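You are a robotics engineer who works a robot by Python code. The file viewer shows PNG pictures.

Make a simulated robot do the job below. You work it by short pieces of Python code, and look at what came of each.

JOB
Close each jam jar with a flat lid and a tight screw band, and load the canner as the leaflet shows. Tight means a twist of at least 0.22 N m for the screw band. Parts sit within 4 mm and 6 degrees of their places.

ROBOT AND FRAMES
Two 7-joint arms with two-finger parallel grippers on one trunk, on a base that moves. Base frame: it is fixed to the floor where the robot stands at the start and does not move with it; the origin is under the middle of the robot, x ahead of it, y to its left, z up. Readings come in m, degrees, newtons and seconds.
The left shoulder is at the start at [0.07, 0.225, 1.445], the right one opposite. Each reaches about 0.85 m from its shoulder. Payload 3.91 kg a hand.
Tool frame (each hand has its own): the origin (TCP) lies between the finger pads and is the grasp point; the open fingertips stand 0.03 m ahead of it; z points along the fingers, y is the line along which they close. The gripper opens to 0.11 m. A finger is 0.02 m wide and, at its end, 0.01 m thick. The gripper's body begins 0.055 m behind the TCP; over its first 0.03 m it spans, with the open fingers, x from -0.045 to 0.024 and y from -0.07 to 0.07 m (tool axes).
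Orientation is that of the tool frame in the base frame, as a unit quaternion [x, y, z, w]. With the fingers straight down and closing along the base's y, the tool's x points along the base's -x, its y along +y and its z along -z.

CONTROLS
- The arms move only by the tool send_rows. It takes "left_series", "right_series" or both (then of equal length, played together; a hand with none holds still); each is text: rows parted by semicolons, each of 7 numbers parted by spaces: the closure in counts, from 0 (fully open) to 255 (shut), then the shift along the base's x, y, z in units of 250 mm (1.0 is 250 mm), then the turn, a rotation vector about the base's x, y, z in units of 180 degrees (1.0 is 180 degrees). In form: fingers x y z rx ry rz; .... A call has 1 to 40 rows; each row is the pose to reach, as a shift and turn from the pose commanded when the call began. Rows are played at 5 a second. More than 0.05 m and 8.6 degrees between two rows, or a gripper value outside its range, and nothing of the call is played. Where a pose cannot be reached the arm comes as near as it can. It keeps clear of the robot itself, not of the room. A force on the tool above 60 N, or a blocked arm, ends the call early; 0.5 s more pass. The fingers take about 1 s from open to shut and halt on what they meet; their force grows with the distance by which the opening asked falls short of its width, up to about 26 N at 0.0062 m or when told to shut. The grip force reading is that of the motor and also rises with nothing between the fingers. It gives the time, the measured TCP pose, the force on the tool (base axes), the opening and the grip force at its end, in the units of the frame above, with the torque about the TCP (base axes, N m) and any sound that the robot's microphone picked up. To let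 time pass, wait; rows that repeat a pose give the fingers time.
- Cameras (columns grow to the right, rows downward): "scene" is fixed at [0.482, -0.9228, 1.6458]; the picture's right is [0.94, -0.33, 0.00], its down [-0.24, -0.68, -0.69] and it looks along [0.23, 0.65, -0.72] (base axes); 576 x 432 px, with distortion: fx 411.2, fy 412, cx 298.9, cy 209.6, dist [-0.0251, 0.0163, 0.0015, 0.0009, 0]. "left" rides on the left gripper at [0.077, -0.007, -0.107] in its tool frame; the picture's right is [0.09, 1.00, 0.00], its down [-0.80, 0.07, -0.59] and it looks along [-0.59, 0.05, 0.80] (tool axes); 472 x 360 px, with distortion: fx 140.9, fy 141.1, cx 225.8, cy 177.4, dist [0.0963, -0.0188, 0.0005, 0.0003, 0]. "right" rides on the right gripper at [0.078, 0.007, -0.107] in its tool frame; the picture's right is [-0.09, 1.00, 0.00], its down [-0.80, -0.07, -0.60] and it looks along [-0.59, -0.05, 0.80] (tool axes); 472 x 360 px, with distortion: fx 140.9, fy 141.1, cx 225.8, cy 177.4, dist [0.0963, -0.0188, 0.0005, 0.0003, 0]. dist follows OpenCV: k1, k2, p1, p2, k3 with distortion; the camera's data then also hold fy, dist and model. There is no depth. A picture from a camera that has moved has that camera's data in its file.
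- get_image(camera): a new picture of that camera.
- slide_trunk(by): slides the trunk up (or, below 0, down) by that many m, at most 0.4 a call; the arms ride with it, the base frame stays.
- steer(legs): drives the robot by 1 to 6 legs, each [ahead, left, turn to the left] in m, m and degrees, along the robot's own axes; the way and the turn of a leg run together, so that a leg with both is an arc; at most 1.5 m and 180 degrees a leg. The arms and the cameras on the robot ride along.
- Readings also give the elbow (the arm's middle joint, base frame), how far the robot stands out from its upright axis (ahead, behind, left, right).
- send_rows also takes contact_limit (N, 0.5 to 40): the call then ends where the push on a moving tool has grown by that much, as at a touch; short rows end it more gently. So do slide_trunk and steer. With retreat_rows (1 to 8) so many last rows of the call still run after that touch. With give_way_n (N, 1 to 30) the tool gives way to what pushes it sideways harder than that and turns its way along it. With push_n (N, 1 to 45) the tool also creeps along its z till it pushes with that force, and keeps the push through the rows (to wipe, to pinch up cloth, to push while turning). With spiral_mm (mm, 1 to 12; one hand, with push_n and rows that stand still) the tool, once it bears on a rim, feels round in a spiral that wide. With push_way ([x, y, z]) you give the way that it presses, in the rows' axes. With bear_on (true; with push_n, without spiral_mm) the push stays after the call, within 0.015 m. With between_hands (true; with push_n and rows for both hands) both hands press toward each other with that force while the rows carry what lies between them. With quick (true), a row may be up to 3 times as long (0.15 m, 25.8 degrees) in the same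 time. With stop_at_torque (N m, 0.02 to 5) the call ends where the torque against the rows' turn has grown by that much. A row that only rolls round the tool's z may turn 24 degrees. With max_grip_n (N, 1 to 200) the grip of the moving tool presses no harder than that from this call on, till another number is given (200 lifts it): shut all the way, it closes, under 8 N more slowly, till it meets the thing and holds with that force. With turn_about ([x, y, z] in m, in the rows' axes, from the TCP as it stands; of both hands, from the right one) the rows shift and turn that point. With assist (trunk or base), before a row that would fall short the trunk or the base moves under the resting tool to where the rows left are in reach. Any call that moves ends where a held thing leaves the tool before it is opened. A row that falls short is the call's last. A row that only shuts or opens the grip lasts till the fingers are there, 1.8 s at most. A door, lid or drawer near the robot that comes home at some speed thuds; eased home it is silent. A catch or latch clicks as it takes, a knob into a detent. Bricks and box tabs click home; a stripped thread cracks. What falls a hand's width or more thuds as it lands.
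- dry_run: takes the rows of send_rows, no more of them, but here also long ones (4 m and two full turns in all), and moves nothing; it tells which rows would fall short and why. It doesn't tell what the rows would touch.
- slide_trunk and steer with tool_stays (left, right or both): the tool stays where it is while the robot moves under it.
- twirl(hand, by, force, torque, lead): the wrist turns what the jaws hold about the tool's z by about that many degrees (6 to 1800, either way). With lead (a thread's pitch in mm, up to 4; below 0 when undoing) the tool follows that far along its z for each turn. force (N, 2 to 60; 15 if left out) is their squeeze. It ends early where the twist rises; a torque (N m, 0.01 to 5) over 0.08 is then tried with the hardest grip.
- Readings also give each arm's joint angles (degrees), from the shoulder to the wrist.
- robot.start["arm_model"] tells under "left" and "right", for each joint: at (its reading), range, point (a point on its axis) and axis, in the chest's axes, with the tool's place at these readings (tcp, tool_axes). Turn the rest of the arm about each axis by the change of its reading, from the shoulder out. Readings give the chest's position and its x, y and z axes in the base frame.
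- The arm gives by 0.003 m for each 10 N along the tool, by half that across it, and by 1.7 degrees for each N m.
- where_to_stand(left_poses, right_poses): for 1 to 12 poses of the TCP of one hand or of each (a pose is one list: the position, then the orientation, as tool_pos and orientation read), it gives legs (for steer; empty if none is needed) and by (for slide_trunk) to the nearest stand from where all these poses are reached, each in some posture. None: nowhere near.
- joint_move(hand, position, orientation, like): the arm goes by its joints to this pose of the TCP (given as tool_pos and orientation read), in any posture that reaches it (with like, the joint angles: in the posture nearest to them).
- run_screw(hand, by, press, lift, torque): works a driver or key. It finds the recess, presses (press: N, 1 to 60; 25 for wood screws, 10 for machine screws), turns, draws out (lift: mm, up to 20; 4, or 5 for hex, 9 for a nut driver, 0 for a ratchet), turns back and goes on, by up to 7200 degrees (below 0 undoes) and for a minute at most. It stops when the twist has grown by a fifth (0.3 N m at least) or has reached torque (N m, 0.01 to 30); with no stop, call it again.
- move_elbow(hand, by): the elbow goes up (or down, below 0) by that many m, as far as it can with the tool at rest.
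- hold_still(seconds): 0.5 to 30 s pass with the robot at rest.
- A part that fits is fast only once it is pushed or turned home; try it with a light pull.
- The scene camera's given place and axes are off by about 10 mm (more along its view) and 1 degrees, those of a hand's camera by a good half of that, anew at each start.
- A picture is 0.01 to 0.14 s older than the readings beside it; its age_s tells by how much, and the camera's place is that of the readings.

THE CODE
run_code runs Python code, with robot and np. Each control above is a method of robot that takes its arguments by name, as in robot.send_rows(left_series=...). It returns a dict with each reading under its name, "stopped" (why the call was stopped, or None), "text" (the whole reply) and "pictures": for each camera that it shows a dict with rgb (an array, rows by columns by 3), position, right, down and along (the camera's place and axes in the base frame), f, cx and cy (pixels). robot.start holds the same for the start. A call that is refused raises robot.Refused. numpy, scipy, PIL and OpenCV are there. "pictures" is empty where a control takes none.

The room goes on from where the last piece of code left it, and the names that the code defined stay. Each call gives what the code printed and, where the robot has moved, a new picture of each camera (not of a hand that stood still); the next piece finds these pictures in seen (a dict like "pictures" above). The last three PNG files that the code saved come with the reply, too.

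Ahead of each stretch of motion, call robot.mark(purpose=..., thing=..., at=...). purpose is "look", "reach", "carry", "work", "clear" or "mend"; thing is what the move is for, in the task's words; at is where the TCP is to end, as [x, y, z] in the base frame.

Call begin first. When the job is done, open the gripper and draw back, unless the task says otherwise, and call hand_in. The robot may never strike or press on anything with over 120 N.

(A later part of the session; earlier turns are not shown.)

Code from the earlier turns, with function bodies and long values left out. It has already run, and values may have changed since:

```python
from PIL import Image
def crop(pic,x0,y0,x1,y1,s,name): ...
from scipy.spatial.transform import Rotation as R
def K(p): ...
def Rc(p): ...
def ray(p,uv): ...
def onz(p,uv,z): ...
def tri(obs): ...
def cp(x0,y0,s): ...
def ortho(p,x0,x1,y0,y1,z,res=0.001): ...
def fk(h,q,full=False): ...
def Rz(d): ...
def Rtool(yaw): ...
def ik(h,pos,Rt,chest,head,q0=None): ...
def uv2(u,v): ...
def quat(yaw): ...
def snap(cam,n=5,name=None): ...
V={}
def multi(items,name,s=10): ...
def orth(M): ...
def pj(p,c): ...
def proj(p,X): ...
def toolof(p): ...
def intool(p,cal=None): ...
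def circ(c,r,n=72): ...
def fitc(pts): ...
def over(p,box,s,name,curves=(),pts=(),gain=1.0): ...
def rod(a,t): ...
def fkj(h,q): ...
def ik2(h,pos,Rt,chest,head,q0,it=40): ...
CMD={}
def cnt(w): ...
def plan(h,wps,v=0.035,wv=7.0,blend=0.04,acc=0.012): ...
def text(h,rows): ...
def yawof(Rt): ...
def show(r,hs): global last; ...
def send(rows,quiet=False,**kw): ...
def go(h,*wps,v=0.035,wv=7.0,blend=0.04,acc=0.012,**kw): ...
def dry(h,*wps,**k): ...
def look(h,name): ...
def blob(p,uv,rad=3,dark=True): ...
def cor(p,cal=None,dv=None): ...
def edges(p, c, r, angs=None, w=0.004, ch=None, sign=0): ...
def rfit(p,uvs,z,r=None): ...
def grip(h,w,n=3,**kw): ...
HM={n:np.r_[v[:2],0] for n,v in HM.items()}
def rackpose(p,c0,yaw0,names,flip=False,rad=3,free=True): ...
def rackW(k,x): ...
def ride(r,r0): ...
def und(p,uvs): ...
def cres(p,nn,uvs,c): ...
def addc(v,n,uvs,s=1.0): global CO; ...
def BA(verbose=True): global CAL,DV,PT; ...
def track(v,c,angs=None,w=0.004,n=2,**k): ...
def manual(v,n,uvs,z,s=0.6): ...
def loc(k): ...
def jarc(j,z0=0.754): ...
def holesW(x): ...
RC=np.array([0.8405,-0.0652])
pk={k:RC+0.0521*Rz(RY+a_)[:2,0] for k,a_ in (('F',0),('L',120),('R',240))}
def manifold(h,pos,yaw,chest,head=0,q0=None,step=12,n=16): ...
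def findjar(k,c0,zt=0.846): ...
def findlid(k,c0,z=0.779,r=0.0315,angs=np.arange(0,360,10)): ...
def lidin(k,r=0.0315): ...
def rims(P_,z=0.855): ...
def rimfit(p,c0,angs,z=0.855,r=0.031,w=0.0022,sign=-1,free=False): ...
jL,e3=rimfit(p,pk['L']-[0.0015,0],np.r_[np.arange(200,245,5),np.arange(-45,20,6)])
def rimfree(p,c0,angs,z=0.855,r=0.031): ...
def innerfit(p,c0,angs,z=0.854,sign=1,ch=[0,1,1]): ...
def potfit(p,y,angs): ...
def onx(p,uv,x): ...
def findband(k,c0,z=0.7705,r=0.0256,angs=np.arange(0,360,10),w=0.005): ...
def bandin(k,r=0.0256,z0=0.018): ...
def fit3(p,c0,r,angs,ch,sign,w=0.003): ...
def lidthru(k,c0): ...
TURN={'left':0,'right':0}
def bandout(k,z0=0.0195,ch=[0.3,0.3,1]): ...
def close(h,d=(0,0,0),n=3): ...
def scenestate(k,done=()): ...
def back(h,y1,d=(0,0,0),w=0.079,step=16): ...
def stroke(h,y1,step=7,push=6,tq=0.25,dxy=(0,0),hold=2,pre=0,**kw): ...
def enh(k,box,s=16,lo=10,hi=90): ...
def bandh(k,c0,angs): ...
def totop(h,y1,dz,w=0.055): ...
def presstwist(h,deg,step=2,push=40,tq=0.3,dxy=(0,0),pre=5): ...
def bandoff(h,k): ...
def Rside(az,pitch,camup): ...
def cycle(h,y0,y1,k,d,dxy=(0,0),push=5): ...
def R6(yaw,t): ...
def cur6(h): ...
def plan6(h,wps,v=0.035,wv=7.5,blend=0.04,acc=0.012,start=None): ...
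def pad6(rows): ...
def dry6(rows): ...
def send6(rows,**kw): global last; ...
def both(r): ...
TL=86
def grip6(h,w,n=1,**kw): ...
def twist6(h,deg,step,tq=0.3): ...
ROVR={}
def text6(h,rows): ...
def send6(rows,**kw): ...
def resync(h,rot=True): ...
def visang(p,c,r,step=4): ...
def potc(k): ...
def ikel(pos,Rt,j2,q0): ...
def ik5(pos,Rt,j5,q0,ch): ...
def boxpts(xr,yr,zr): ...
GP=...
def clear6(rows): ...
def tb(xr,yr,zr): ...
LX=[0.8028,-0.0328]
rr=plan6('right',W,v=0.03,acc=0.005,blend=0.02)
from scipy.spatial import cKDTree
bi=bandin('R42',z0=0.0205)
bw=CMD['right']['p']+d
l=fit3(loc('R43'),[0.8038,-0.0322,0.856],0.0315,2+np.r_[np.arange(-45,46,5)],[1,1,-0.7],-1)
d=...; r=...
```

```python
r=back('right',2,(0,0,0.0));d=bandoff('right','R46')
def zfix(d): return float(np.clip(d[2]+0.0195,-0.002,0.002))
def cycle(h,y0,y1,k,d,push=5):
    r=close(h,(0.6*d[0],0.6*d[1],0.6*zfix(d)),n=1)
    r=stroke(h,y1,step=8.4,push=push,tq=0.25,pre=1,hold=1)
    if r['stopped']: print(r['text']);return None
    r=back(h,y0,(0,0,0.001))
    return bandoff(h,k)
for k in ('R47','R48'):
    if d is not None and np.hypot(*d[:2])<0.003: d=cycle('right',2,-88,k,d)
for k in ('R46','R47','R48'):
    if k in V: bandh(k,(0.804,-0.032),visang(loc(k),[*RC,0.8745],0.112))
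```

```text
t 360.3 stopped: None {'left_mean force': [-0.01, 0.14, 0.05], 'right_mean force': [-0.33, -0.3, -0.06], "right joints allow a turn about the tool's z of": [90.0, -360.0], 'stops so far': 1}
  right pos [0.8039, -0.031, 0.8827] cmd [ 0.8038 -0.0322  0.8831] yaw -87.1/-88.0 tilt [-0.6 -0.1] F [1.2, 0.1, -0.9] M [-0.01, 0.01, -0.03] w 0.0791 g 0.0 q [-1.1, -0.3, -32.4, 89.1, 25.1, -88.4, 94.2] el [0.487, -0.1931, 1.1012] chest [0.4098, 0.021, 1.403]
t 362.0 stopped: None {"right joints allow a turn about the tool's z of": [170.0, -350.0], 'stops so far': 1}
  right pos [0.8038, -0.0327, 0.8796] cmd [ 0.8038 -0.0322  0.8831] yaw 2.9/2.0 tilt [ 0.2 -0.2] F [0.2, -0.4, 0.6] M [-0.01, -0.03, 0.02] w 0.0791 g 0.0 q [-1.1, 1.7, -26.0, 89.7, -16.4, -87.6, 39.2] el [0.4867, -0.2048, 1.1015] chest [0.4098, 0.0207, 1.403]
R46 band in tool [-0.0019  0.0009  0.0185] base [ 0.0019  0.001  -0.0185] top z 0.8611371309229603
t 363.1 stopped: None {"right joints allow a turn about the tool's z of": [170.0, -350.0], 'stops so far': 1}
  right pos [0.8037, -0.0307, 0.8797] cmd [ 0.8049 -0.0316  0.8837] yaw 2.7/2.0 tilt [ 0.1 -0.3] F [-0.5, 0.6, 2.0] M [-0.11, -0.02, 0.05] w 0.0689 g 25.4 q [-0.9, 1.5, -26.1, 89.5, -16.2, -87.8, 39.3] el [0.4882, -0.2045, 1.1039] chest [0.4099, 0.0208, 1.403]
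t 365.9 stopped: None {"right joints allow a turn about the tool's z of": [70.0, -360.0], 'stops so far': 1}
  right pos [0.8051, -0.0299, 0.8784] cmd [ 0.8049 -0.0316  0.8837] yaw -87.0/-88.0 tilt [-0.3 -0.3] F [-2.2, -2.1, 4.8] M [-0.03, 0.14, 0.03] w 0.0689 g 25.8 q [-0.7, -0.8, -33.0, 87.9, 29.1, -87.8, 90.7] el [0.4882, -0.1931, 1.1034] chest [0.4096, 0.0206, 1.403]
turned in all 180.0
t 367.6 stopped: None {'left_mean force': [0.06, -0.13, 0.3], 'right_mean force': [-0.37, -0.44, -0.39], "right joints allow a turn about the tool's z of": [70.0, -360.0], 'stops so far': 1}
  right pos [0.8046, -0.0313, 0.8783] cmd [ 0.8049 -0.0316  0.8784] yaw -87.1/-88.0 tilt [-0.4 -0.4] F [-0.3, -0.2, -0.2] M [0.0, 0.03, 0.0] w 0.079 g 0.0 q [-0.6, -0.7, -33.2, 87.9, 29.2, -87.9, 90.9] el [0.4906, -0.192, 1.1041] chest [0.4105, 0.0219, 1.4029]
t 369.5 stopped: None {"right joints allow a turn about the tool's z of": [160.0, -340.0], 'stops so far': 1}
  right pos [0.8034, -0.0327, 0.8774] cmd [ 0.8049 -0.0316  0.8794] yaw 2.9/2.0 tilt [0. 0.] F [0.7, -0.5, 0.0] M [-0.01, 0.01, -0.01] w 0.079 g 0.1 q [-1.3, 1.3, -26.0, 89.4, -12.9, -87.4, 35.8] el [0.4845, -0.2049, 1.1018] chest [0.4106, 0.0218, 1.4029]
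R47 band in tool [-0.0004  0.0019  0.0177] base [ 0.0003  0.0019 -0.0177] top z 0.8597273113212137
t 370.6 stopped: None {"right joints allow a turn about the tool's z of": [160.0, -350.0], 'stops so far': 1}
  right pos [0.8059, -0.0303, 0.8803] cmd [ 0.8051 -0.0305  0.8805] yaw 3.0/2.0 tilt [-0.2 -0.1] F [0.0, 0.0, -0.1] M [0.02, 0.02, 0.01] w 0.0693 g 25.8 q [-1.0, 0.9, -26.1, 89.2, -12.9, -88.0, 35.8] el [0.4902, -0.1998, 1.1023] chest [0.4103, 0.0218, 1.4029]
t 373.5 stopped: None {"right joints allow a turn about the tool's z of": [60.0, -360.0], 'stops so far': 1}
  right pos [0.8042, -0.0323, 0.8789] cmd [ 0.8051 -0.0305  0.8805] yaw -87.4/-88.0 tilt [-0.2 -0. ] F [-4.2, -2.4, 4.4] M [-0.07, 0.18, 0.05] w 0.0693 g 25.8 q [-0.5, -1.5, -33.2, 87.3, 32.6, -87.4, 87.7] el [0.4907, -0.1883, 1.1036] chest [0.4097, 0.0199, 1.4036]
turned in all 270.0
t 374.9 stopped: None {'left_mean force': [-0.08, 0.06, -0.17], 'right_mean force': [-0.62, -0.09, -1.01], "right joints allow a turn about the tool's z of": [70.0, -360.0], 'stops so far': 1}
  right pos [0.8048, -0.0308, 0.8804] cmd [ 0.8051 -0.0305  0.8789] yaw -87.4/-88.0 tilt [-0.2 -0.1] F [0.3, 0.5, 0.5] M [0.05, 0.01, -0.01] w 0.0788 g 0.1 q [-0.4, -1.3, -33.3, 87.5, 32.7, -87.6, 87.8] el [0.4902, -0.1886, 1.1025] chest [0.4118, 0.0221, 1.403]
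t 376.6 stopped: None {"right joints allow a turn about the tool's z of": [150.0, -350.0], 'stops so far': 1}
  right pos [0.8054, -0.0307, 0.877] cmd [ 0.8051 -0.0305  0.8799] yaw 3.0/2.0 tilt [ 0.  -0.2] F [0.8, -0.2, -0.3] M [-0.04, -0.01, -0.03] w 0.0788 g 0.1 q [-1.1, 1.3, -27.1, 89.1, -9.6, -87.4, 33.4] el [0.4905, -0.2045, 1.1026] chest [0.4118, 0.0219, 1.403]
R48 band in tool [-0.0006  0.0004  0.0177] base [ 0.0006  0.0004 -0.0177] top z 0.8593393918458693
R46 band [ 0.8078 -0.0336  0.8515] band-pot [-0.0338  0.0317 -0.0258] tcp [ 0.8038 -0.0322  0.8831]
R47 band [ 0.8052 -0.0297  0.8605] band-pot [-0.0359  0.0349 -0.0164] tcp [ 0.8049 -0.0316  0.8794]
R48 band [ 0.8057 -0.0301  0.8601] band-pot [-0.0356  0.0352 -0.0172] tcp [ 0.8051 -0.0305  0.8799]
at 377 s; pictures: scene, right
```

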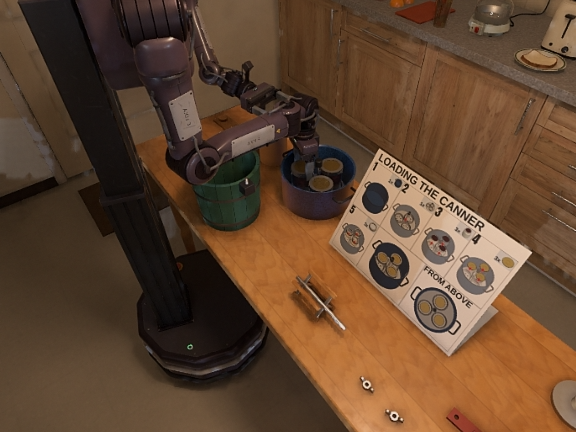

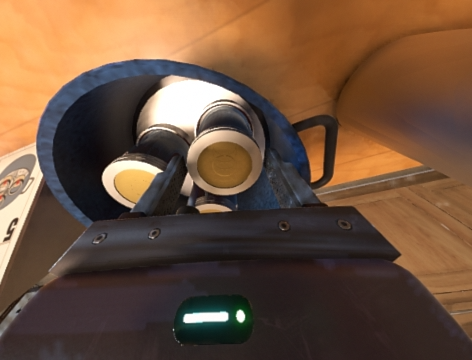

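```python
r=close('right',(0,0,0.001),n=1)
r=stroke('right',-88,step=8.4,push=5,tq=0.25,pre=1,hold=1,dxy=(-0.0014,-0.001))
if not r['stopped']:
    r=back('right',2,(0.0008,0.0005,0.0015));d=bandoff('right','R49')
    if np.hypot(*d[:2])<0.003:
        r=close('right',(0,0.5*d[1],0.6*zfix(d)),n=1)
        r=stroke('right',-88,step=8.4,push=5,tq=0.25,pre=1,hold=1,dxy=(-0.001,-0.001))
        if not r['stopped']:
            r=back('right',-42,(0.0003,0.0003,0.001));d=bandoff('right','R50')
```

```text
t 377.7 stopped: None {"right joints allow a turn about the tool's z of": [150.0, -350.0], 'stops so far': 1}
  right pos [0.8052, -0.0291, 0.8774] cmd [ 0.8051 -0.0305  0.8809] yaw 2.7/2.0 tilt [-0.1 -0.3] F [-1.0, 0.8, 0.0] M [0.04, -0.03, 0.03] w 0.069 g 25.8 q [-1.0, 1.2, -27.1, 89.2, -9.5, -87.8, 33.5] el [0.4897, -0.2027, 1.103] chest [0.4117, 0.0219, 1.403]
t 380.8 stopped: None {"right joints allow a turn about the tool's z of": [50.0, -360.0], 'stops so far': 1}
  right pos [0.8043, -0.032, 0.8774] cmd [ 0.8037 -0.0315  0.8809] yaw -87.4/-88.0 tilt [-0.2  0.2] F [0.1, -1.2, 3.0] M [-0.06, 0.11, 0.07] w 0.069 g 26.0 q [-0.7, -1.8, -33.3, 87.1, 35.6, -87.0, 84.9] el [0.4879, -0.1842, 1.1029] chest [0.4115, 0.0218, 1.403]
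turned in all 360.0
t 381.5 stopped: None {'left_mean force': [0.06, 0.08, 0.1], 'right_mean force': [0.27, -0.41, 1.72], "right joints allow a turn about the tool's z of": [50.0, -360.0], 'stops so far': 1}
  right pos [0.8033, -0.031, 0.8744] cmd [ 0.8037 -0.0315  0.8774] yaw -87.6/-88.0 tilt [-0.3 -0. ] F [-0.5, -0.9, -0.1] M [0.03, 0.03, 0.01] w 0.0787 g 0.0 q [-0.7, -1.9, -33.2, 86.9, 35.6, -86.8, 84.9] el [0.4879, -0.1842, 1.1029] chest [0.4119, 0.0222, 1.4029]
t 383.4 stopped: None {"right joints allow a turn about the tool's z of": [150.0, -350.0], 'stops so far': 1}
  right pos [0.8036, -0.0328, 0.8772] cmd [ 0.8045 -0.031   0.8789] yaw 2.7/2.0 tilt [0.1 0.1] F [-0.3, -0.4, 0.1] M [0.03, -0.02, -0.02] w 0.0787 g 0.0 q [-1.5, 1.2, -27.2, 89.5, -6.8, -87.2, 30.9] el [0.4868, -0.2047, 1.1012] chest [0.4117, 0.0218, 1.403]
R49 band in tool [-0.0008  0.0012  0.0191] base [ 0.0008  0.0012 -0.0191] top z 0.8581400576863886
t 384.5 stopped: None {"right joints allow a turn about the tool's z of": [150.0, -350.0], 'stops so far': 1}
  right pos [0.8061, -0.0294, 0.8766] cmd [ 0.8045 -0.0304  0.8792] yaw 2.7/2.0 tilt [0. 0.] F [-0.1, -1.1, 1.9] M [-0.11, -0.03, -0.03] w 0.0691 g 25.8 q [-1.3, 1.1, -27.4, 89.3, -6.6, -87.4, 31.0] el [0.4848, -0.2049, 1.1032] chest [0.4116, 0.0217, 1.403]
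t 387.4 stopped: None {"right joints allow a turn about the tool's z of": [50.0, -360.0], 'stops so far': 1}
  right pos [0.8035, -0.0308, 0.8763] cmd [ 0.8035 -0.0314  0.8792] yaw -87.4/-88.0 tilt [0. 0.] F [0.0, -0.3, 4.7] M [-0.06, 0.02, 0.06] w 0.0691 g 26.0 q [-0.5, -2.2, -33.6, 86.6, 38.3, -86.6, 82.4] el [0.489, -0.1827, 1.1014] chest [0.4097, 0.0221, 1.4042]
turned in all 450.0
t 388.9 stopped: None {'left_mean force': [-0.23, 0.41, 0.33], 'right_mean force': [-0.17, -0.09, -0.31], "right joints allow a turn about the tool's z of": [50.0, -360.0], 'stops so far': 1}
  right pos [0.8035, -0.0306, 0.8768] cmd [ 0.8035 -0.0314  0.8763] yaw -87.4/-88.0 tilt [ 0.1 -0.1] F [0.9, 0.8, -0.4] M [0.0, 0.01, 0.0] w 0.0787 g 0.0 q [-0.5, -2.1, -33.8, 86.8, 38.5, -86.7, 82.5] el [0.4875, -0.1843, 1.1038] chest [0.4101, 0.0223, 1.4039]
t 390.1 stopped: None {"right joints allow a turn about the tool's z of": [90.0, -360.0], 'stops so far': 1}
  right pos [0.8038, -0.0307, 0.8758] cmd [ 0.8038 -0.0311  0.8773] yaw -41.0/-42.0 tilt [0.1 0.1] F [0.6, 0.2, 0.1] M [0.04, 0.0, -0.02] w 0.0787 g 0.0 q [-1.6, 0.1, -31.1, 88.9, 16.6, -87.1, 55.3] el [0.4858, -0.1959, 1.1001] chest [0.4099, 0.0221, 1.4039]
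R50 band in tool [ 0.0002 -0.0002  0.0196] base [-0.0002  0.     -0.0196] top z 0.8562341382242303
at 390 s; pictures: scene, right
```

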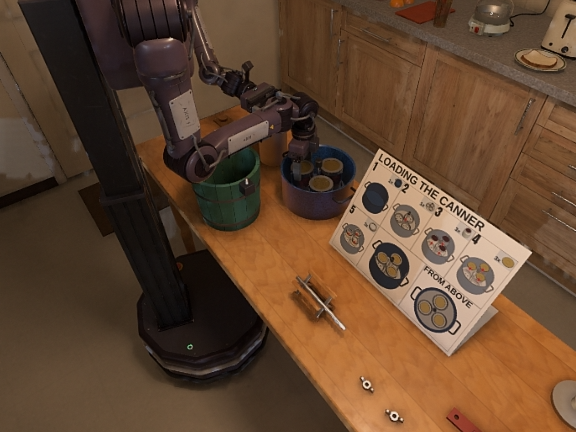

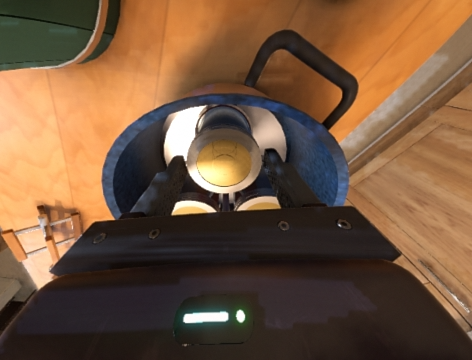

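```python
AZL=-68;uLL=R6(AZL-180,TL)[:,2];offL=CMD['left']['p']-np.array(last['left_tool_pos']);print(offL)
GL=np.r_[np.array(last['right_tool_pos'][:2])+offL[:2]*0.5,0.962]
def rowsL():
    rr=plan6('right',[[None,None,0.92,None,0.0],[None,None,1.031,-48]],v=0.016,acc=0.003);rr[:,4]=0
    rl=plan6('left',[[*(GL-0.09*uLL),AZL-180,0.1]],v=0.02,acc=0.005);return rr,np.vstack([[cur6('left')]*7,rl])
rr,rl=rowsL();P=pad6({'right':rr,'left':rl})
print([int(1000*cKDTree(a[:3]+GP@R6(a[3],a[5]).T).query(b[:3]+GP@R6(b[3],0).T)[0].min()) for a,b in zip(P['left'],P['right'])])
l2=plan6('left',[[*GL,None,0.088]],start=rl[-1],acc=0.03);tw=plan6('right',[[None,None,None,-110]],start=rr[-1],acc=0.035)
t=dry6({'left':np.vstack([P['left'],l2]),'right':np.vstack([P['right'],[rr[-1]]*len(l2),tw])})['text']
if t.startswith('every'):
    robot.mark(purpose='reach',thing='left jam jar, to hold it while its screw band is tightened',at=list(GL))
    r=close('right',(0,0,0),n=2);d=bandoff('right','R51');ZL=np.array(r['right_tool_pos'])
    if abs(r['right_width']-0.0685)<0.0015 and r['right_gripper_force']>24:
        rr,rl=rowsL();r=send6({'left':rl,'right':rr})
        d=bandoff('right','R52');p=look('left','L62');p=loc('L62');c=GL[:2]
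        over(p,(170,50,290,180),8,'a.png',[circ([*c,1.011],0.0355),circ([*c,0.999],0.0355),circ([*c,0.962],0.035),circ([*c,0.918],0.035)],gain=1.6)
```

```text
[ 0.0001  0.0005 -0.0004]
[20, 19, 20, 21, 29, 42, 55, 69, 83, 78, 63, 49, 41, 37, 37]
[28, 28] every row is in reach
t 391.5 stopped: None {'left_mean force': [0.17, 0.13, -0.11], 'right_mean force': [0.23, -0.44, 0.26], "right joints allow a turn about the tool's z of": [100.0, -360.0], 'stops so far': 1}
  right pos [0.804, -0.0305, 0.8754] cmd [ 0.8038 -0.0311  0.8773] yaw -41.3/-42.0 tilt [ 0.1 -0. ] F [0.5, -0.2, 0.4] M [-0.05, -0.06, -0.01] w 0.0685 g 26.1 q [-1.5, 0.1, -31.2, 88.8, 16.8, -87.1, 55.5] el [0.4858, -0.1959, 1.1001] chest [0.4103, 0.022, 1.4038]
R51 band in tool [ 0.0001 -0.0002  0.0193] base [-0.0002 -0.0001 -0.0193] top z 0.8561305995918607
t 394.8 stopped: None {"left joints allow a turn about the tool's z of": [50.0, -360.0], "right joints allow a turn about the tool's z of": [120.0, -40.0], 'stops so far': 1}
  left pos [0.7686, 0.0519, 0.9708] cmd [   0.7702    0.0528    0.9683 -248.        0.1      86.    ] rot err [-0.3 -0.   0.2] F [0.3, 0.3, 0.9] M [-0.01, 0.02, -0.02] w 0.0981 g 0.1 q [39.9, 47.6, -113.8, 93.7, 39.1, 25.9, -131.7] chest z 1.4043
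  right pos [0.8052, -0.0304, 1.0293] cmd [  0.8038  -0.0311   1.031  -48.       0.       0.    ] rot err [-0.4  0.   0.7] F [0.7, 0.6, -4.6] M [-0.05, 0.0, 0.02] w 0.0685 g 25.8 q [6.0, 5.4, -36.9, 109.9, 20.4, -112.9, 64.7] chest z 1.4043
R52 band in tool [ 0.0004 -0.0002  0.0189] base [-0.0005  0.0002 -0.0189] top z 1.0104115191495167
L62 tool by cam [0.77   0.0506 0.9694] yaw 113.42 tilt [ 21.57 -52.94]
at 395 s; pictures: scene, right, left, a.png
```

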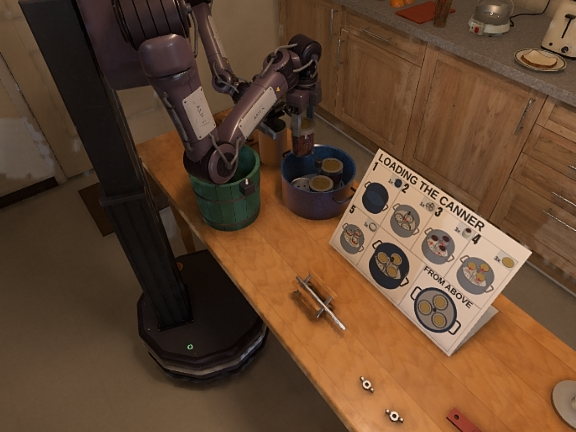

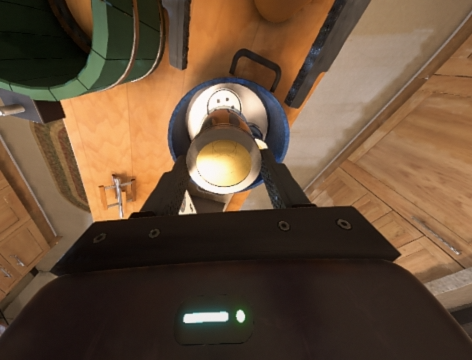

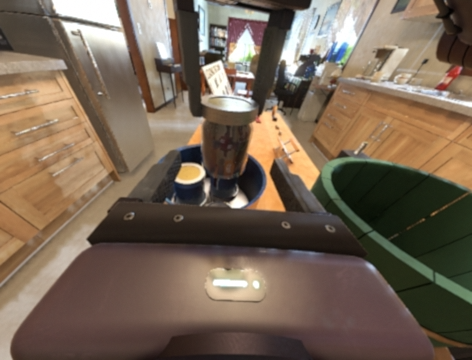

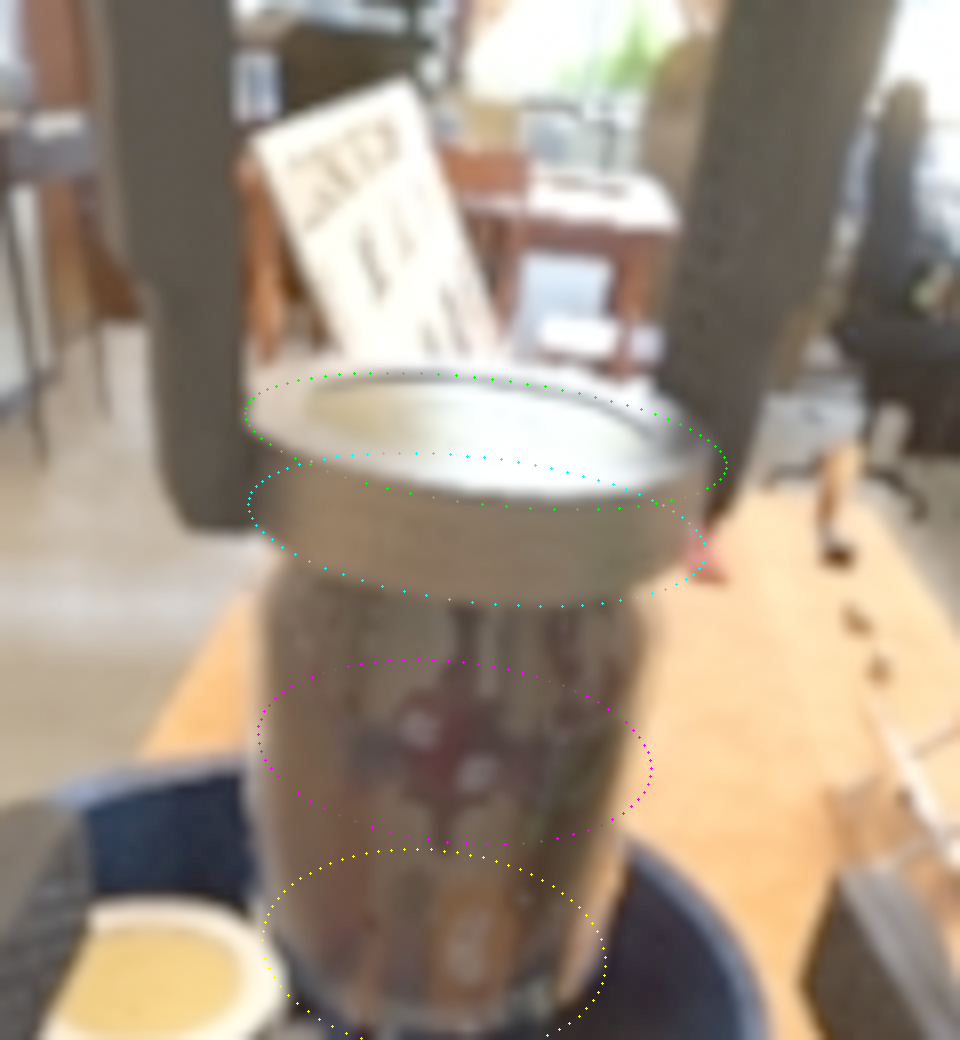

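```python
Rl=R6(AZL-180,TL);GL2=GL-0.0023*Rl[:,1]+[0,0,-0.001]
r=send6({'left':plan6('left',[[*GL2,None,0.088]],v=0.018,acc=0.005)})
p=look('left','L63')
ims=[]
for k in ('L58','L63'):
    p=loc(k);c=V[k]['cmd']['p'][:2]
    over(p,(160,80,310,220),4,'a.png',[circ([*c,1.0135],0.0355),circ([*c,1.001],0.0355),circ([*c,0.963],0.035)],gain=1.6);ims.append(np.asarray(Image.open('a.png')))
Image.fromarray(np.hstack(ims)).save('a.png')
```

```text
t 396.9 stopped: None {"left joints allow a turn about the tool's z of": [60.0, -360.0], 'stops so far': 1}
  left pos [0.8049, -0.0306, 0.9625] cmd [   0.806    -0.0296    0.961  -248.        0.088    86.    ] rot err [-0.1  0.1  0. ] F [0.0, -0.1, -0.5] M [0.01, 0.01, 0.01] w 0.0894 g 0.1 q [39.7, 34.2, -109.1, 85.1, 35.0, 19.9, -130.1] chest z 1.4043
  right pos [0.8052, -0.0307, 1.0292] cmd [  0.8038  -0.0311   1.031  -48.       0.       0.    ] rot err [-0.3  0.1  0.7] F [0.3, -0.6, -3.3] M [-0.04, -0.03, -0.02] w 0.0685 g 26.5 q [6.0, 5.4, -36.9, 109.9, 20.3, -112.9, 64.7] chest z 1.4043
L63 tool by cam [ 0.8052 -0.0304  0.9627] yaw 115.41 tilt [ 21.55 -52.94]
at 397 s; pictures: scene, left, a.png
```

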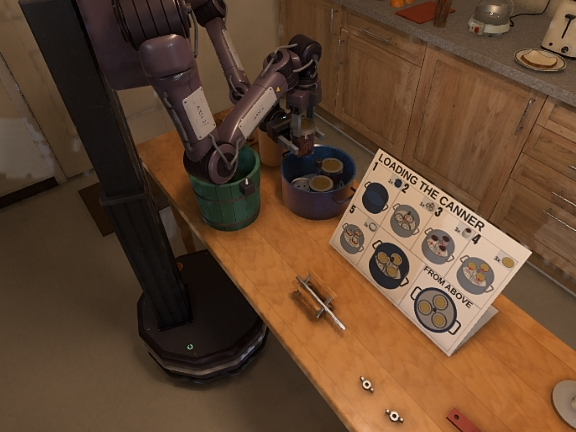

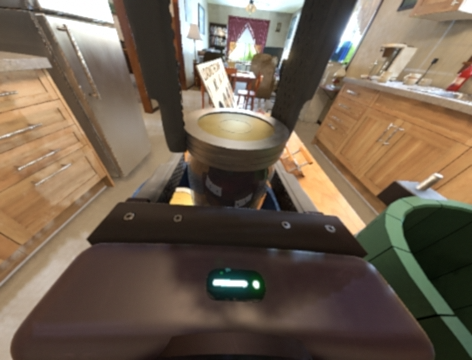

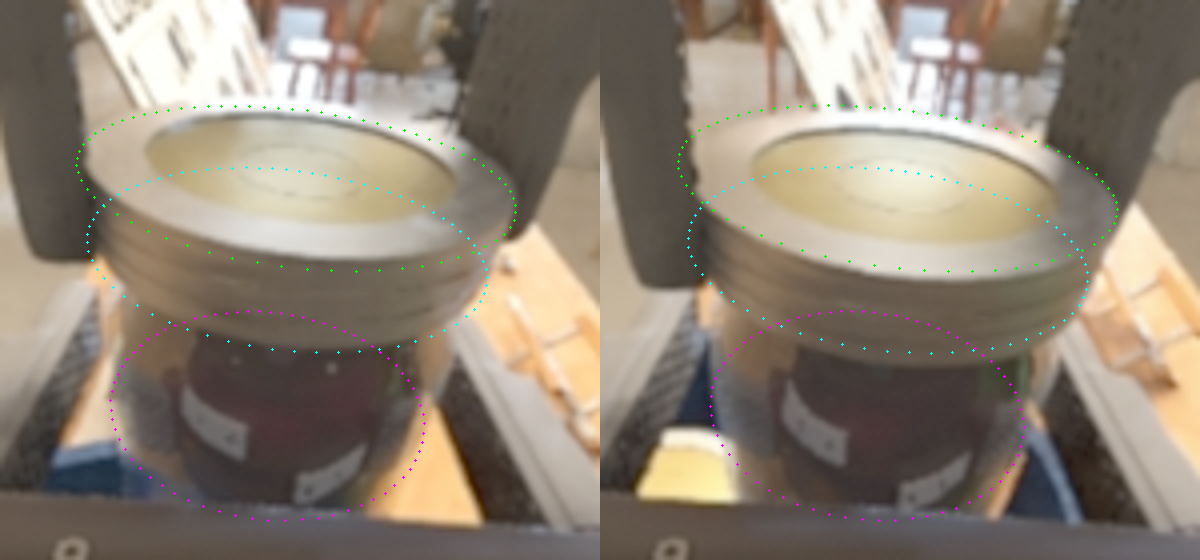

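```python
r=grip6('left',0.0,2)
if np.linalg.norm(r['left_wrist_force'])<6 and r['left_gripper_force']>24:
    robot.mark(purpose='work',thing='screw band on the left jam jar',at=list(CMD['right']['p']))
    r=twist6('right',44,1.1,tq=0.35)
```

```text
t 398.3 stopped: None {'left_mean force': [-1.4, -0.6, 0.19], 'right_mean force': [1.34, 0.44, -4.08], "left joints allow a turn about the tool's z of": [60.0, -360.0], 'stops so far': 1}
  left pos [0.8048, -0.0316, 0.9612] cmd [   0.806    -0.0296    0.961  -248.        0.       86.    ] rot err [ 0.3 -0.2 -0.4] F [-2.2, -0.8, -0.4] M [0.08, -0.07, 0.06] w 0.0691 g 26.5 q [41.0, 33.8, -110.9, 84.9, 35.9, 19.7, -129.6] chest z 1.4046
  right pos [0.8053, -0.0302, 1.0294] cmd [  0.8038  -0.0311   1.031  -48.       0.       0.    ] rot err [-0.1  0.   0.7] F [2.9, 2.1, -4.1] M [-0.04, -0.09, -0.03] w 0.0685 g 25.6 q [5.9, 5.4, -37.0, 110.0, 20.4, -112.7, 64.8] chest z 1.4046
t 402.9 stopped: stopped in row 16 (right hand): the torque grew by the amount asked; the commanded pose is now the measured one {"right joints allow a turn about the tool's z of": [100.0, -60.0], 'stops so far': 1, 'stopped in row 16 (right hand)': 'the torque grew by the amount asked; the commanded pose is now the measured one'}
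  left pos [0.8054, -0.0316, 0.9625] cmd [   0.806    -0.0296    0.961  -248.        0.       86.    ] rot err [ 0.1 -0.3 -1. ] F [-0.3, -0.2, -1.1] M [-0.09, -0.03, 0.0] w 0.0691 g 25.9 q [41.3, 33.9, -111.0, 84.7, 35.7, 20.3, -129.4] chest z 1.4046
  right pos [0.8044, -0.0312, 1.0307] cmd [  0.8038  -0.0311   1.031  -63.1853   0.       0.    ] rot err [-0.3  0.   0. ] F [1.4, -0.2, -4.0] M [0.08, -0.07, 0.01] w 0.0685 g 25.3 q [7.5, 7.0, -39.4, 109.8, 25.5, -113.3, 78.0] chest z 1.4046
twisted 15.18525039337181
: [[1.0, -0.0045, -0.0034], [0.0045, 1.0, -0.0005], [0.0034, 0.0005, 1.0]]
stops so far: 1
stopped in row 16 (right hand): the torque grew by the amount asked; the commanded pose is now the measured one
at 403 s; pictures: scene, right, left
```

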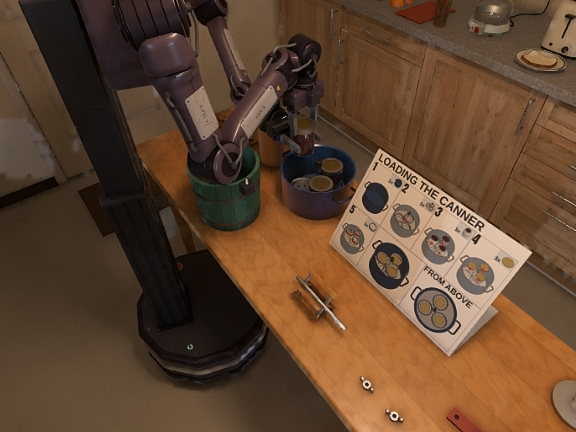

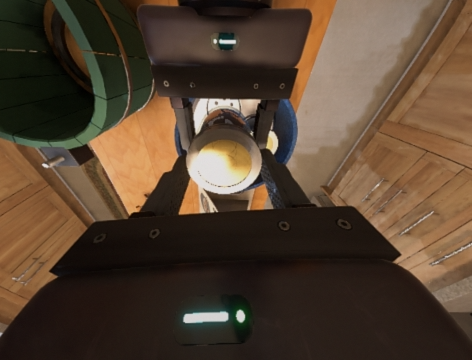

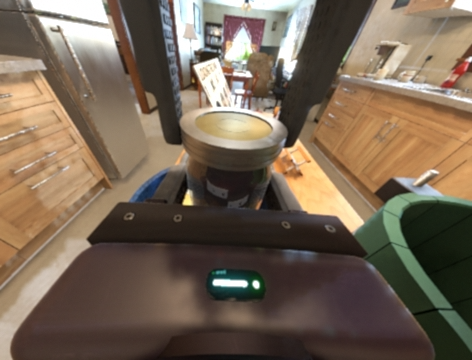

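```python
p=loc('R52');pc,q=potc('R52');nomL=pc+jL-RC;print(nomL,pc+pk['L']-RC,V['R52']['cmd']['p'],V['R52']['read'][0])
over(p,(160,60,290,170),8,'a.png',[circ([*nomL,0.775],0.038),circ([*(pc+pk['L']-RC),0.775],0.038)],gain=0.8)
print({k:v for k,v in HM.items()})
```

```text
pot [ 0.8391 -0.0669  0.8745] 0.00011 43 (array([ 0.8392, -0.0671,  0.8745]), 0.1121)
fit3 [ 0.8391 -0.067   0.8749] 0.09 at z0 (array([ 0.8392, -0.0671,  0.8745]), 0.1121)
[ 0.7985 -0.0328] [ 0.8005 -0.032 ] [ 0.8038 -0.0311  1.031 ] [0.8052, -0.0304, 1.0293]
{'A0': array([-0.0433, -0.0553,  0.    ]), 'A1': array([-0.0434, -0.0353,  0.    ]), 'A2': array([-0.0259, -0.025 ,  0.    ]), 'A3': array([-0.0088, -0.035 ,  0.    ]), 'A4': array([-0.0086, -0.0553,  0.    ]), 'A5': array([-0.0263, -0.0658,  0.    ]), 'B0': array([-0.0436,  0.0351,  0.    ]), 'B1': array([-0.0436,  0.0553,  0.    ]), 'B2': array([-0.0259,  0.0656,  0.    ]), 'B3': array([-0.0088,  0.0554,  0.    ]), 'B4': array([-0.0087,  0.0351,  0.    ]), 'B5': array([-0.026 ,  0.0251,  0.    ]), 'C1': array([0.0349, 0.0103, 0.    ]), 'C2': array([0.0521, 0.0202, 0.    ]), 'C3': array([0.07  , 0.0102, 0.    ]), 'C4': array([ 0.0696, -0.0104,  0.    ]), 'C5': array([ 0.0519, -0.0201,  0.    ]), 'C0': array([ 0.0344, -0.0102,  0.    ])}
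at 403 s; pictures: a.png
```

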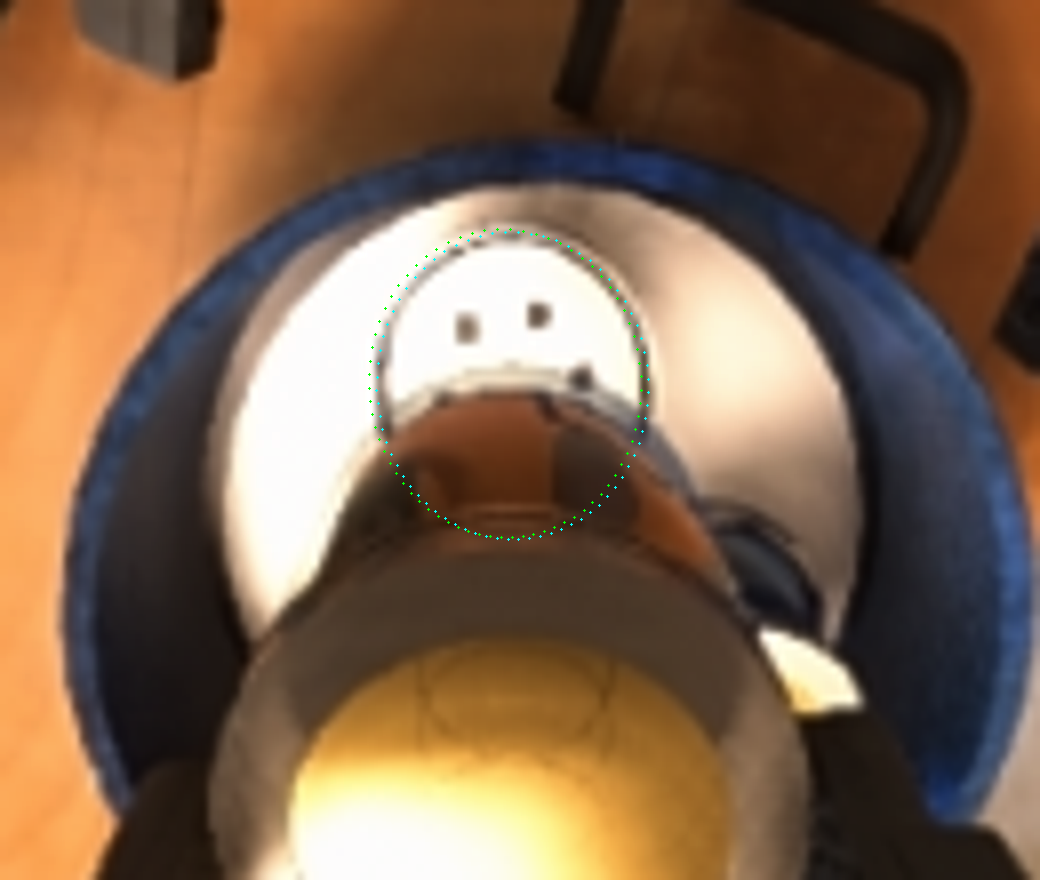

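```python
resync('right',False);resync('left',False);RL0=R.from_quat(last['left_orientation']).as_matrix()
WAIT=list(CMD['left']['p']-0.24*uLL+[0.015,0,0.03])
robot.mark(purpose='clear',thing='left jam jar',at=WAIT)
r=grip6('left',0.10)
ROVR['left']=RL0
tg=[0.8025,-0.0316]
rl=plan6('left',[list(CMD['left']['p']-0.11*uLL),WAIT],v=0.03,acc=0.008)
rr=plan6('right',[[*tg,0.922]],v=0.016,acc=0.004)
rr=np.vstack([[cur6('right')]*6,rr])
assert dry6({'left':rl,'right':rr})['text'].startswith('every')
robot.mark(purpose='carry',thing='left jam jar, back into its pocket',at=[*tg,0.875])
r=send6({'left':rl,'right':rr})
d=bandoff('right','R53');pc,q=potc('R53');p=loc('R53')
print('band-pot',CMD['right']['p'][:2]+d[:2]-pc)
over(p,(150,50,300,200),6,'a.png',[circ(q,0.112),circ([*(pc+[-0.0385,0.0348]),0.775],0.038),circ([*(CMD['right']['p']+d)[:2],0.815],0.035)],gain=1.2)
```

```text
t 403.6 stopped: None {'left_mean force': [-0.21, -0.15, 0.04], 'right_mean force': [0.13, 0.21, -3.93], "left joints allow a turn about the tool's z of": [60.0, -360.0], 'stops so far': 1}
  left pos [0.8054, -0.0319, 0.9623] cmd [   0.8054   -0.0316    0.9625 -248.        0.1      86.    ] rot err [ 0.1 -0.2 -1. ] F [-0.6, 0.3, -0.3] M [0.0, -0.01, 0.01] w 0.1002 g 0.1 q [41.2, 33.8, -111.0, 84.7, 35.7, 20.3, -129.4] chest z 1.4046
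  right pos [0.8042, -0.0313, 1.0305] cmd [  0.8044  -0.0312   1.0307 -63.1853   0.       0.    ] rot err [-0.4  0.1  0.1] F [-0.7, -0.2, -4.8] M [0.01, 0.0, 0.01] w 0.0685 g 25.4 q [7.5, 7.0, -39.4, 109.7, 25.5, -113.4, 78.0] chest z 1.4046
[17, 17] every row is in reach
t 407.3 stopped: None {"left joints allow a turn about the tool's z of": [50.0, -310.0], "right joints allow a turn about the tool's z of": [140.0, -220.0], 'stops so far': 1}
  left pos [0.7283, 0.1907, 1.0086] cmd [   0.7307    0.1904    1.0092 -248.        0.1      86.    ] rot err [ 0.  -0.2  0.1] F [0.7, -0.2, 0.0] M [0.03, 0.0, 0.01] w 0.1002 g 0.2 q [43.9, 70.7, -120.0, 102.5, 41.3, 41.4, -130.3] chest z 1.4029
  right pos [0.8031, -0.0306, 0.9201] cmd [  0.8025  -0.0316   0.922  -63.1853   0.       0.    ] rot err [-0.4 -0.   0.1] F [-1.2, -0.5, -4.1] M [-0.01, -0.01, 0.01] w 0.0685 g 25.5 q [0.3, 3.0, -35.7, 96.0, 26.1, -95.2, 72.6] chest z 1.4029
R53 band in tool [ 0.0002 -0.0001  0.0187] base [-0.0002  0.0002 -0.0187] top z 0.9013789673920213
pot [ 0.8403 -0.0671  0.8745] 0.00012 40 (array([ 0.8403, -0.0676,  0.8745]), 0.1124)
fit3 [ 0.8401 -0.0672  0.875 ] 0.14 at z0 (array([ 0.8403, -0.0677,  0.8745]), 0.1125)
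band-pot [-0.038   0.0357]
at 407 s; pictures: scene, right, left, a.png
```

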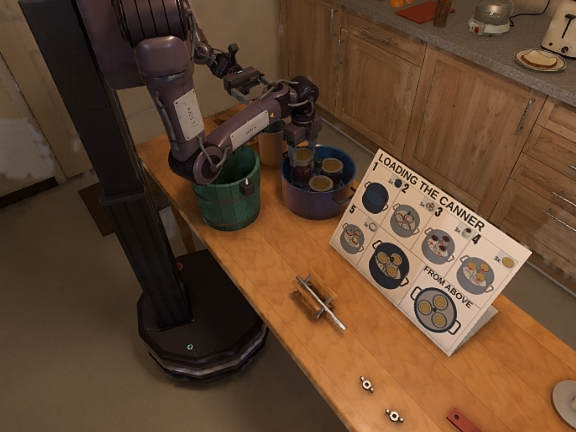

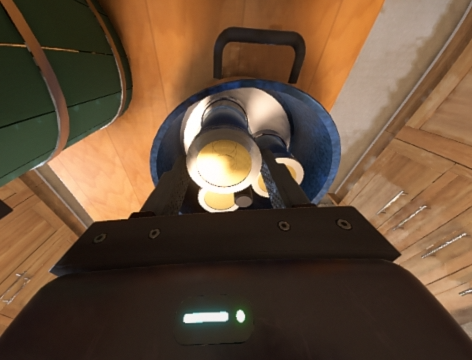

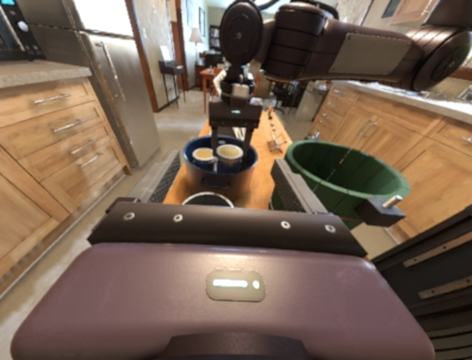

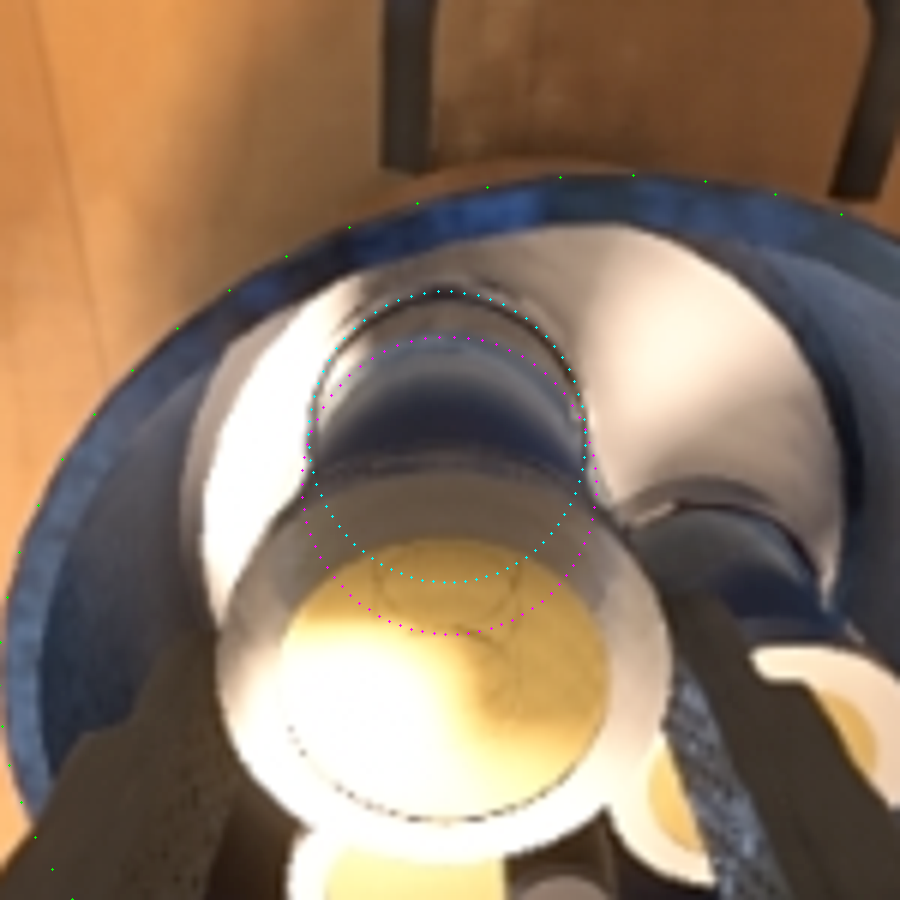

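```python
x=cur6('right');zs=np.r_[0.920,np.arange(0.916,0.883,-0.0046),np.arange(0.8815,0.870,-0.0015)]
rows=np.array([np.r_[x[:2]+np.array([-0.0004,-0.0007])*min(1,(i+1)/3),z,x[3:]] for i,z in enumerate(zs)])
r=send6({'right':rows},contact_limit=5)
d=bandoff('right','R54');pc,q=potc('R54');print('band-pot',CMD['right']['p'][:2]+d[:2]-pc)
```

```text
t 411.1 stopped: stopped in row 17 (right hand): the force on the tool changed by as much as was asked; the commanded pose now lies on the row's line, as far along as the tool got {"right joints allow a turn about the tool's z of": [80.0, -360.0], 'stops so far': 1, 'stopped in row 17 (right hand)': "the force on the tool changed by as much as was asked; the commanded pose now lies on the row's line, as far along as the tool got"}
  left pos [0.7285, 0.1907, 1.0085] cmd [   0.7307    0.1904    1.0092 -248.        0.1      86.    ] rot err [ 0.1 -0.1  0.1] F [-0.4, -0.3, -0.4] M [0.01, 0.02, -0.02] w 0.1002 g 0.1 q [43.9, 70.7, -120.0, 102.5, 41.3, 41.4, -130.3] chest z 1.4028
  right pos [0.8032, -0.0317, 0.8759] cmd [  0.8021  -0.0323   0.8759 -63.1853   0.       0.    ] rot err [-0.4 -0.   0.1] F [-0.8, 0.0, -4.1] M [0.0, -0.03, -0.01] w 0.0685 g 26.0 q [-1.1, -0.4, -32.6, 88.1, 25.0, -87.1, 70.5] chest z 1.4028
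R54 band in tool [ 0.0002 -0.0001  0.0189] base [-0.0002  0.0002 -0.0189] top z 0.8570354551831618
pot [ 0.8392 -0.0675  0.8745] 0.00032 39 (array([ 0.84  , -0.0695,  0.8745]), 0.1138)
fit3 [ 0.839  -0.0678  0.8759] 0.19 at z0 (array([ 0.84  , -0.0694,  0.8745]), 0.1137)
band-pot [-0.0373  0.0354]
at 411 s; pictures: scene, right
```

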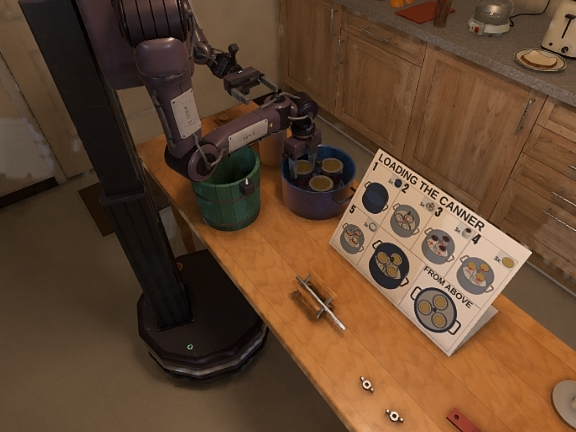

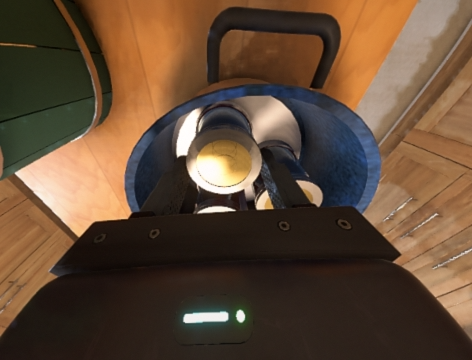

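```python
END=[0.775,-0.175,1.015]
robot.mark(purpose='clear',thing='left jam jar',at=END)
r=grip6('right',0.079)
d=bandoff('right','R55')
rr=plan6('right',[[None,None,0.97],[*END,None,0.11]],v=0.028,acc=0.006,blend=0.025);print(clear6(rr).T)
if dry6({'right':rr})['text'].startswith('every') and np.hypot(*d[:2])<0.003:
    r=send6({'right':rr});look('right','R56');snap('scene',name='S23')
    over(cor('R56'),(220,0,400,160),6,'a.png',gain=1.2);over(cor('S23'),(260,130,540,370),4,'b.png',gain=1.4)
```

```text
t 412.1 stopped: None {'left_mean force': [-0.18, -0.15, 0.01], 'right_mean force': [0.03, 0.11, -0.77], "right joints allow a turn about the tool's z of": [80.0, -360.0], 'stops so far': 1}
  left pos [0.7281, 0.1906, 1.0086] cmd [   0.7307    0.1904    1.0092 -248.        0.1      86.    ] rot err [ 0.2 -0.1 -0. ] F [-0.2, 0.1, 0.5] M [0.01, -0.03, 0.0] w 0.1002 g 0.0 q [43.9, 70.7, -120.0, 102.4, 41.3, 41.4, -130.2] chest z 1.4047
  right pos [0.8011, -0.0312, 0.8761] cmd [  0.8021  -0.0323   0.8759 -63.1853   0.079    0.    ] rot err [-0.4  0.1  0.1] F [1.0, -0.3, -0.6] M [0.01, -0.01, 0.0] w 0.0788 g 0.0 q [-1.2, -0.3, -32.6, 88.2, 25.0, -87.2, 70.5] chest z 1.4047
R55 band in tool [-0.0002  0.0008  0.019 ] base [ 0.0008  0.0002 -0.019 ] top z 0.8571007879007532
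[[ 54  55  60  73  76  75  78  86  96 107 115 121 123]
 [118 118 118 120 126 120 109 103  98  95  95  96  97]
 [  0   0   6  29  55  72  80  88  96 102 107 109 110]
 [170 171 172 173 172 158 138 121 108 102 100 100 100]]
[13] every row is in reach
t 415.1 stopped: None {"right joints allow a turn about the tool's z of": [130.0, -30.0], 'stops so far': 1}
  left pos [0.7282, 0.1906, 1.0087] cmd [   0.7307    0.1904    1.0092 -248.        0.1      86.    ] rot err [ 0.1 -0.1  0.1] F [-0.7, 0.1, -0.3] M [0.02, -0.01, 0.0] w 0.1002 g 0.1 q [43.9, 70.7, -120.0, 102.3, 41.4, 41.5, -130.1] chest z 1.4044
  right pos [0.7748, -0.174, 1.0156] cmd [  0.775   -0.175    1.015  -63.1853   0.11     0.    ] rot err [-0.3  0.   0.1] F [0.0, 0.2, 1.2] M [0.02, 0.01, 0.07] w 0.1079 g 0.1 q [-9.7, 13.3, -17.3, 121.5, 27.9, -110.3, 56.0] chest z 1.4044
R56 tool by cam [ 0.7742 -0.1746  1.0157] yaw -63.12 tilt [-0.06 -0.27]
at 415 s; pictures: scene, right, a.png, b.png
```

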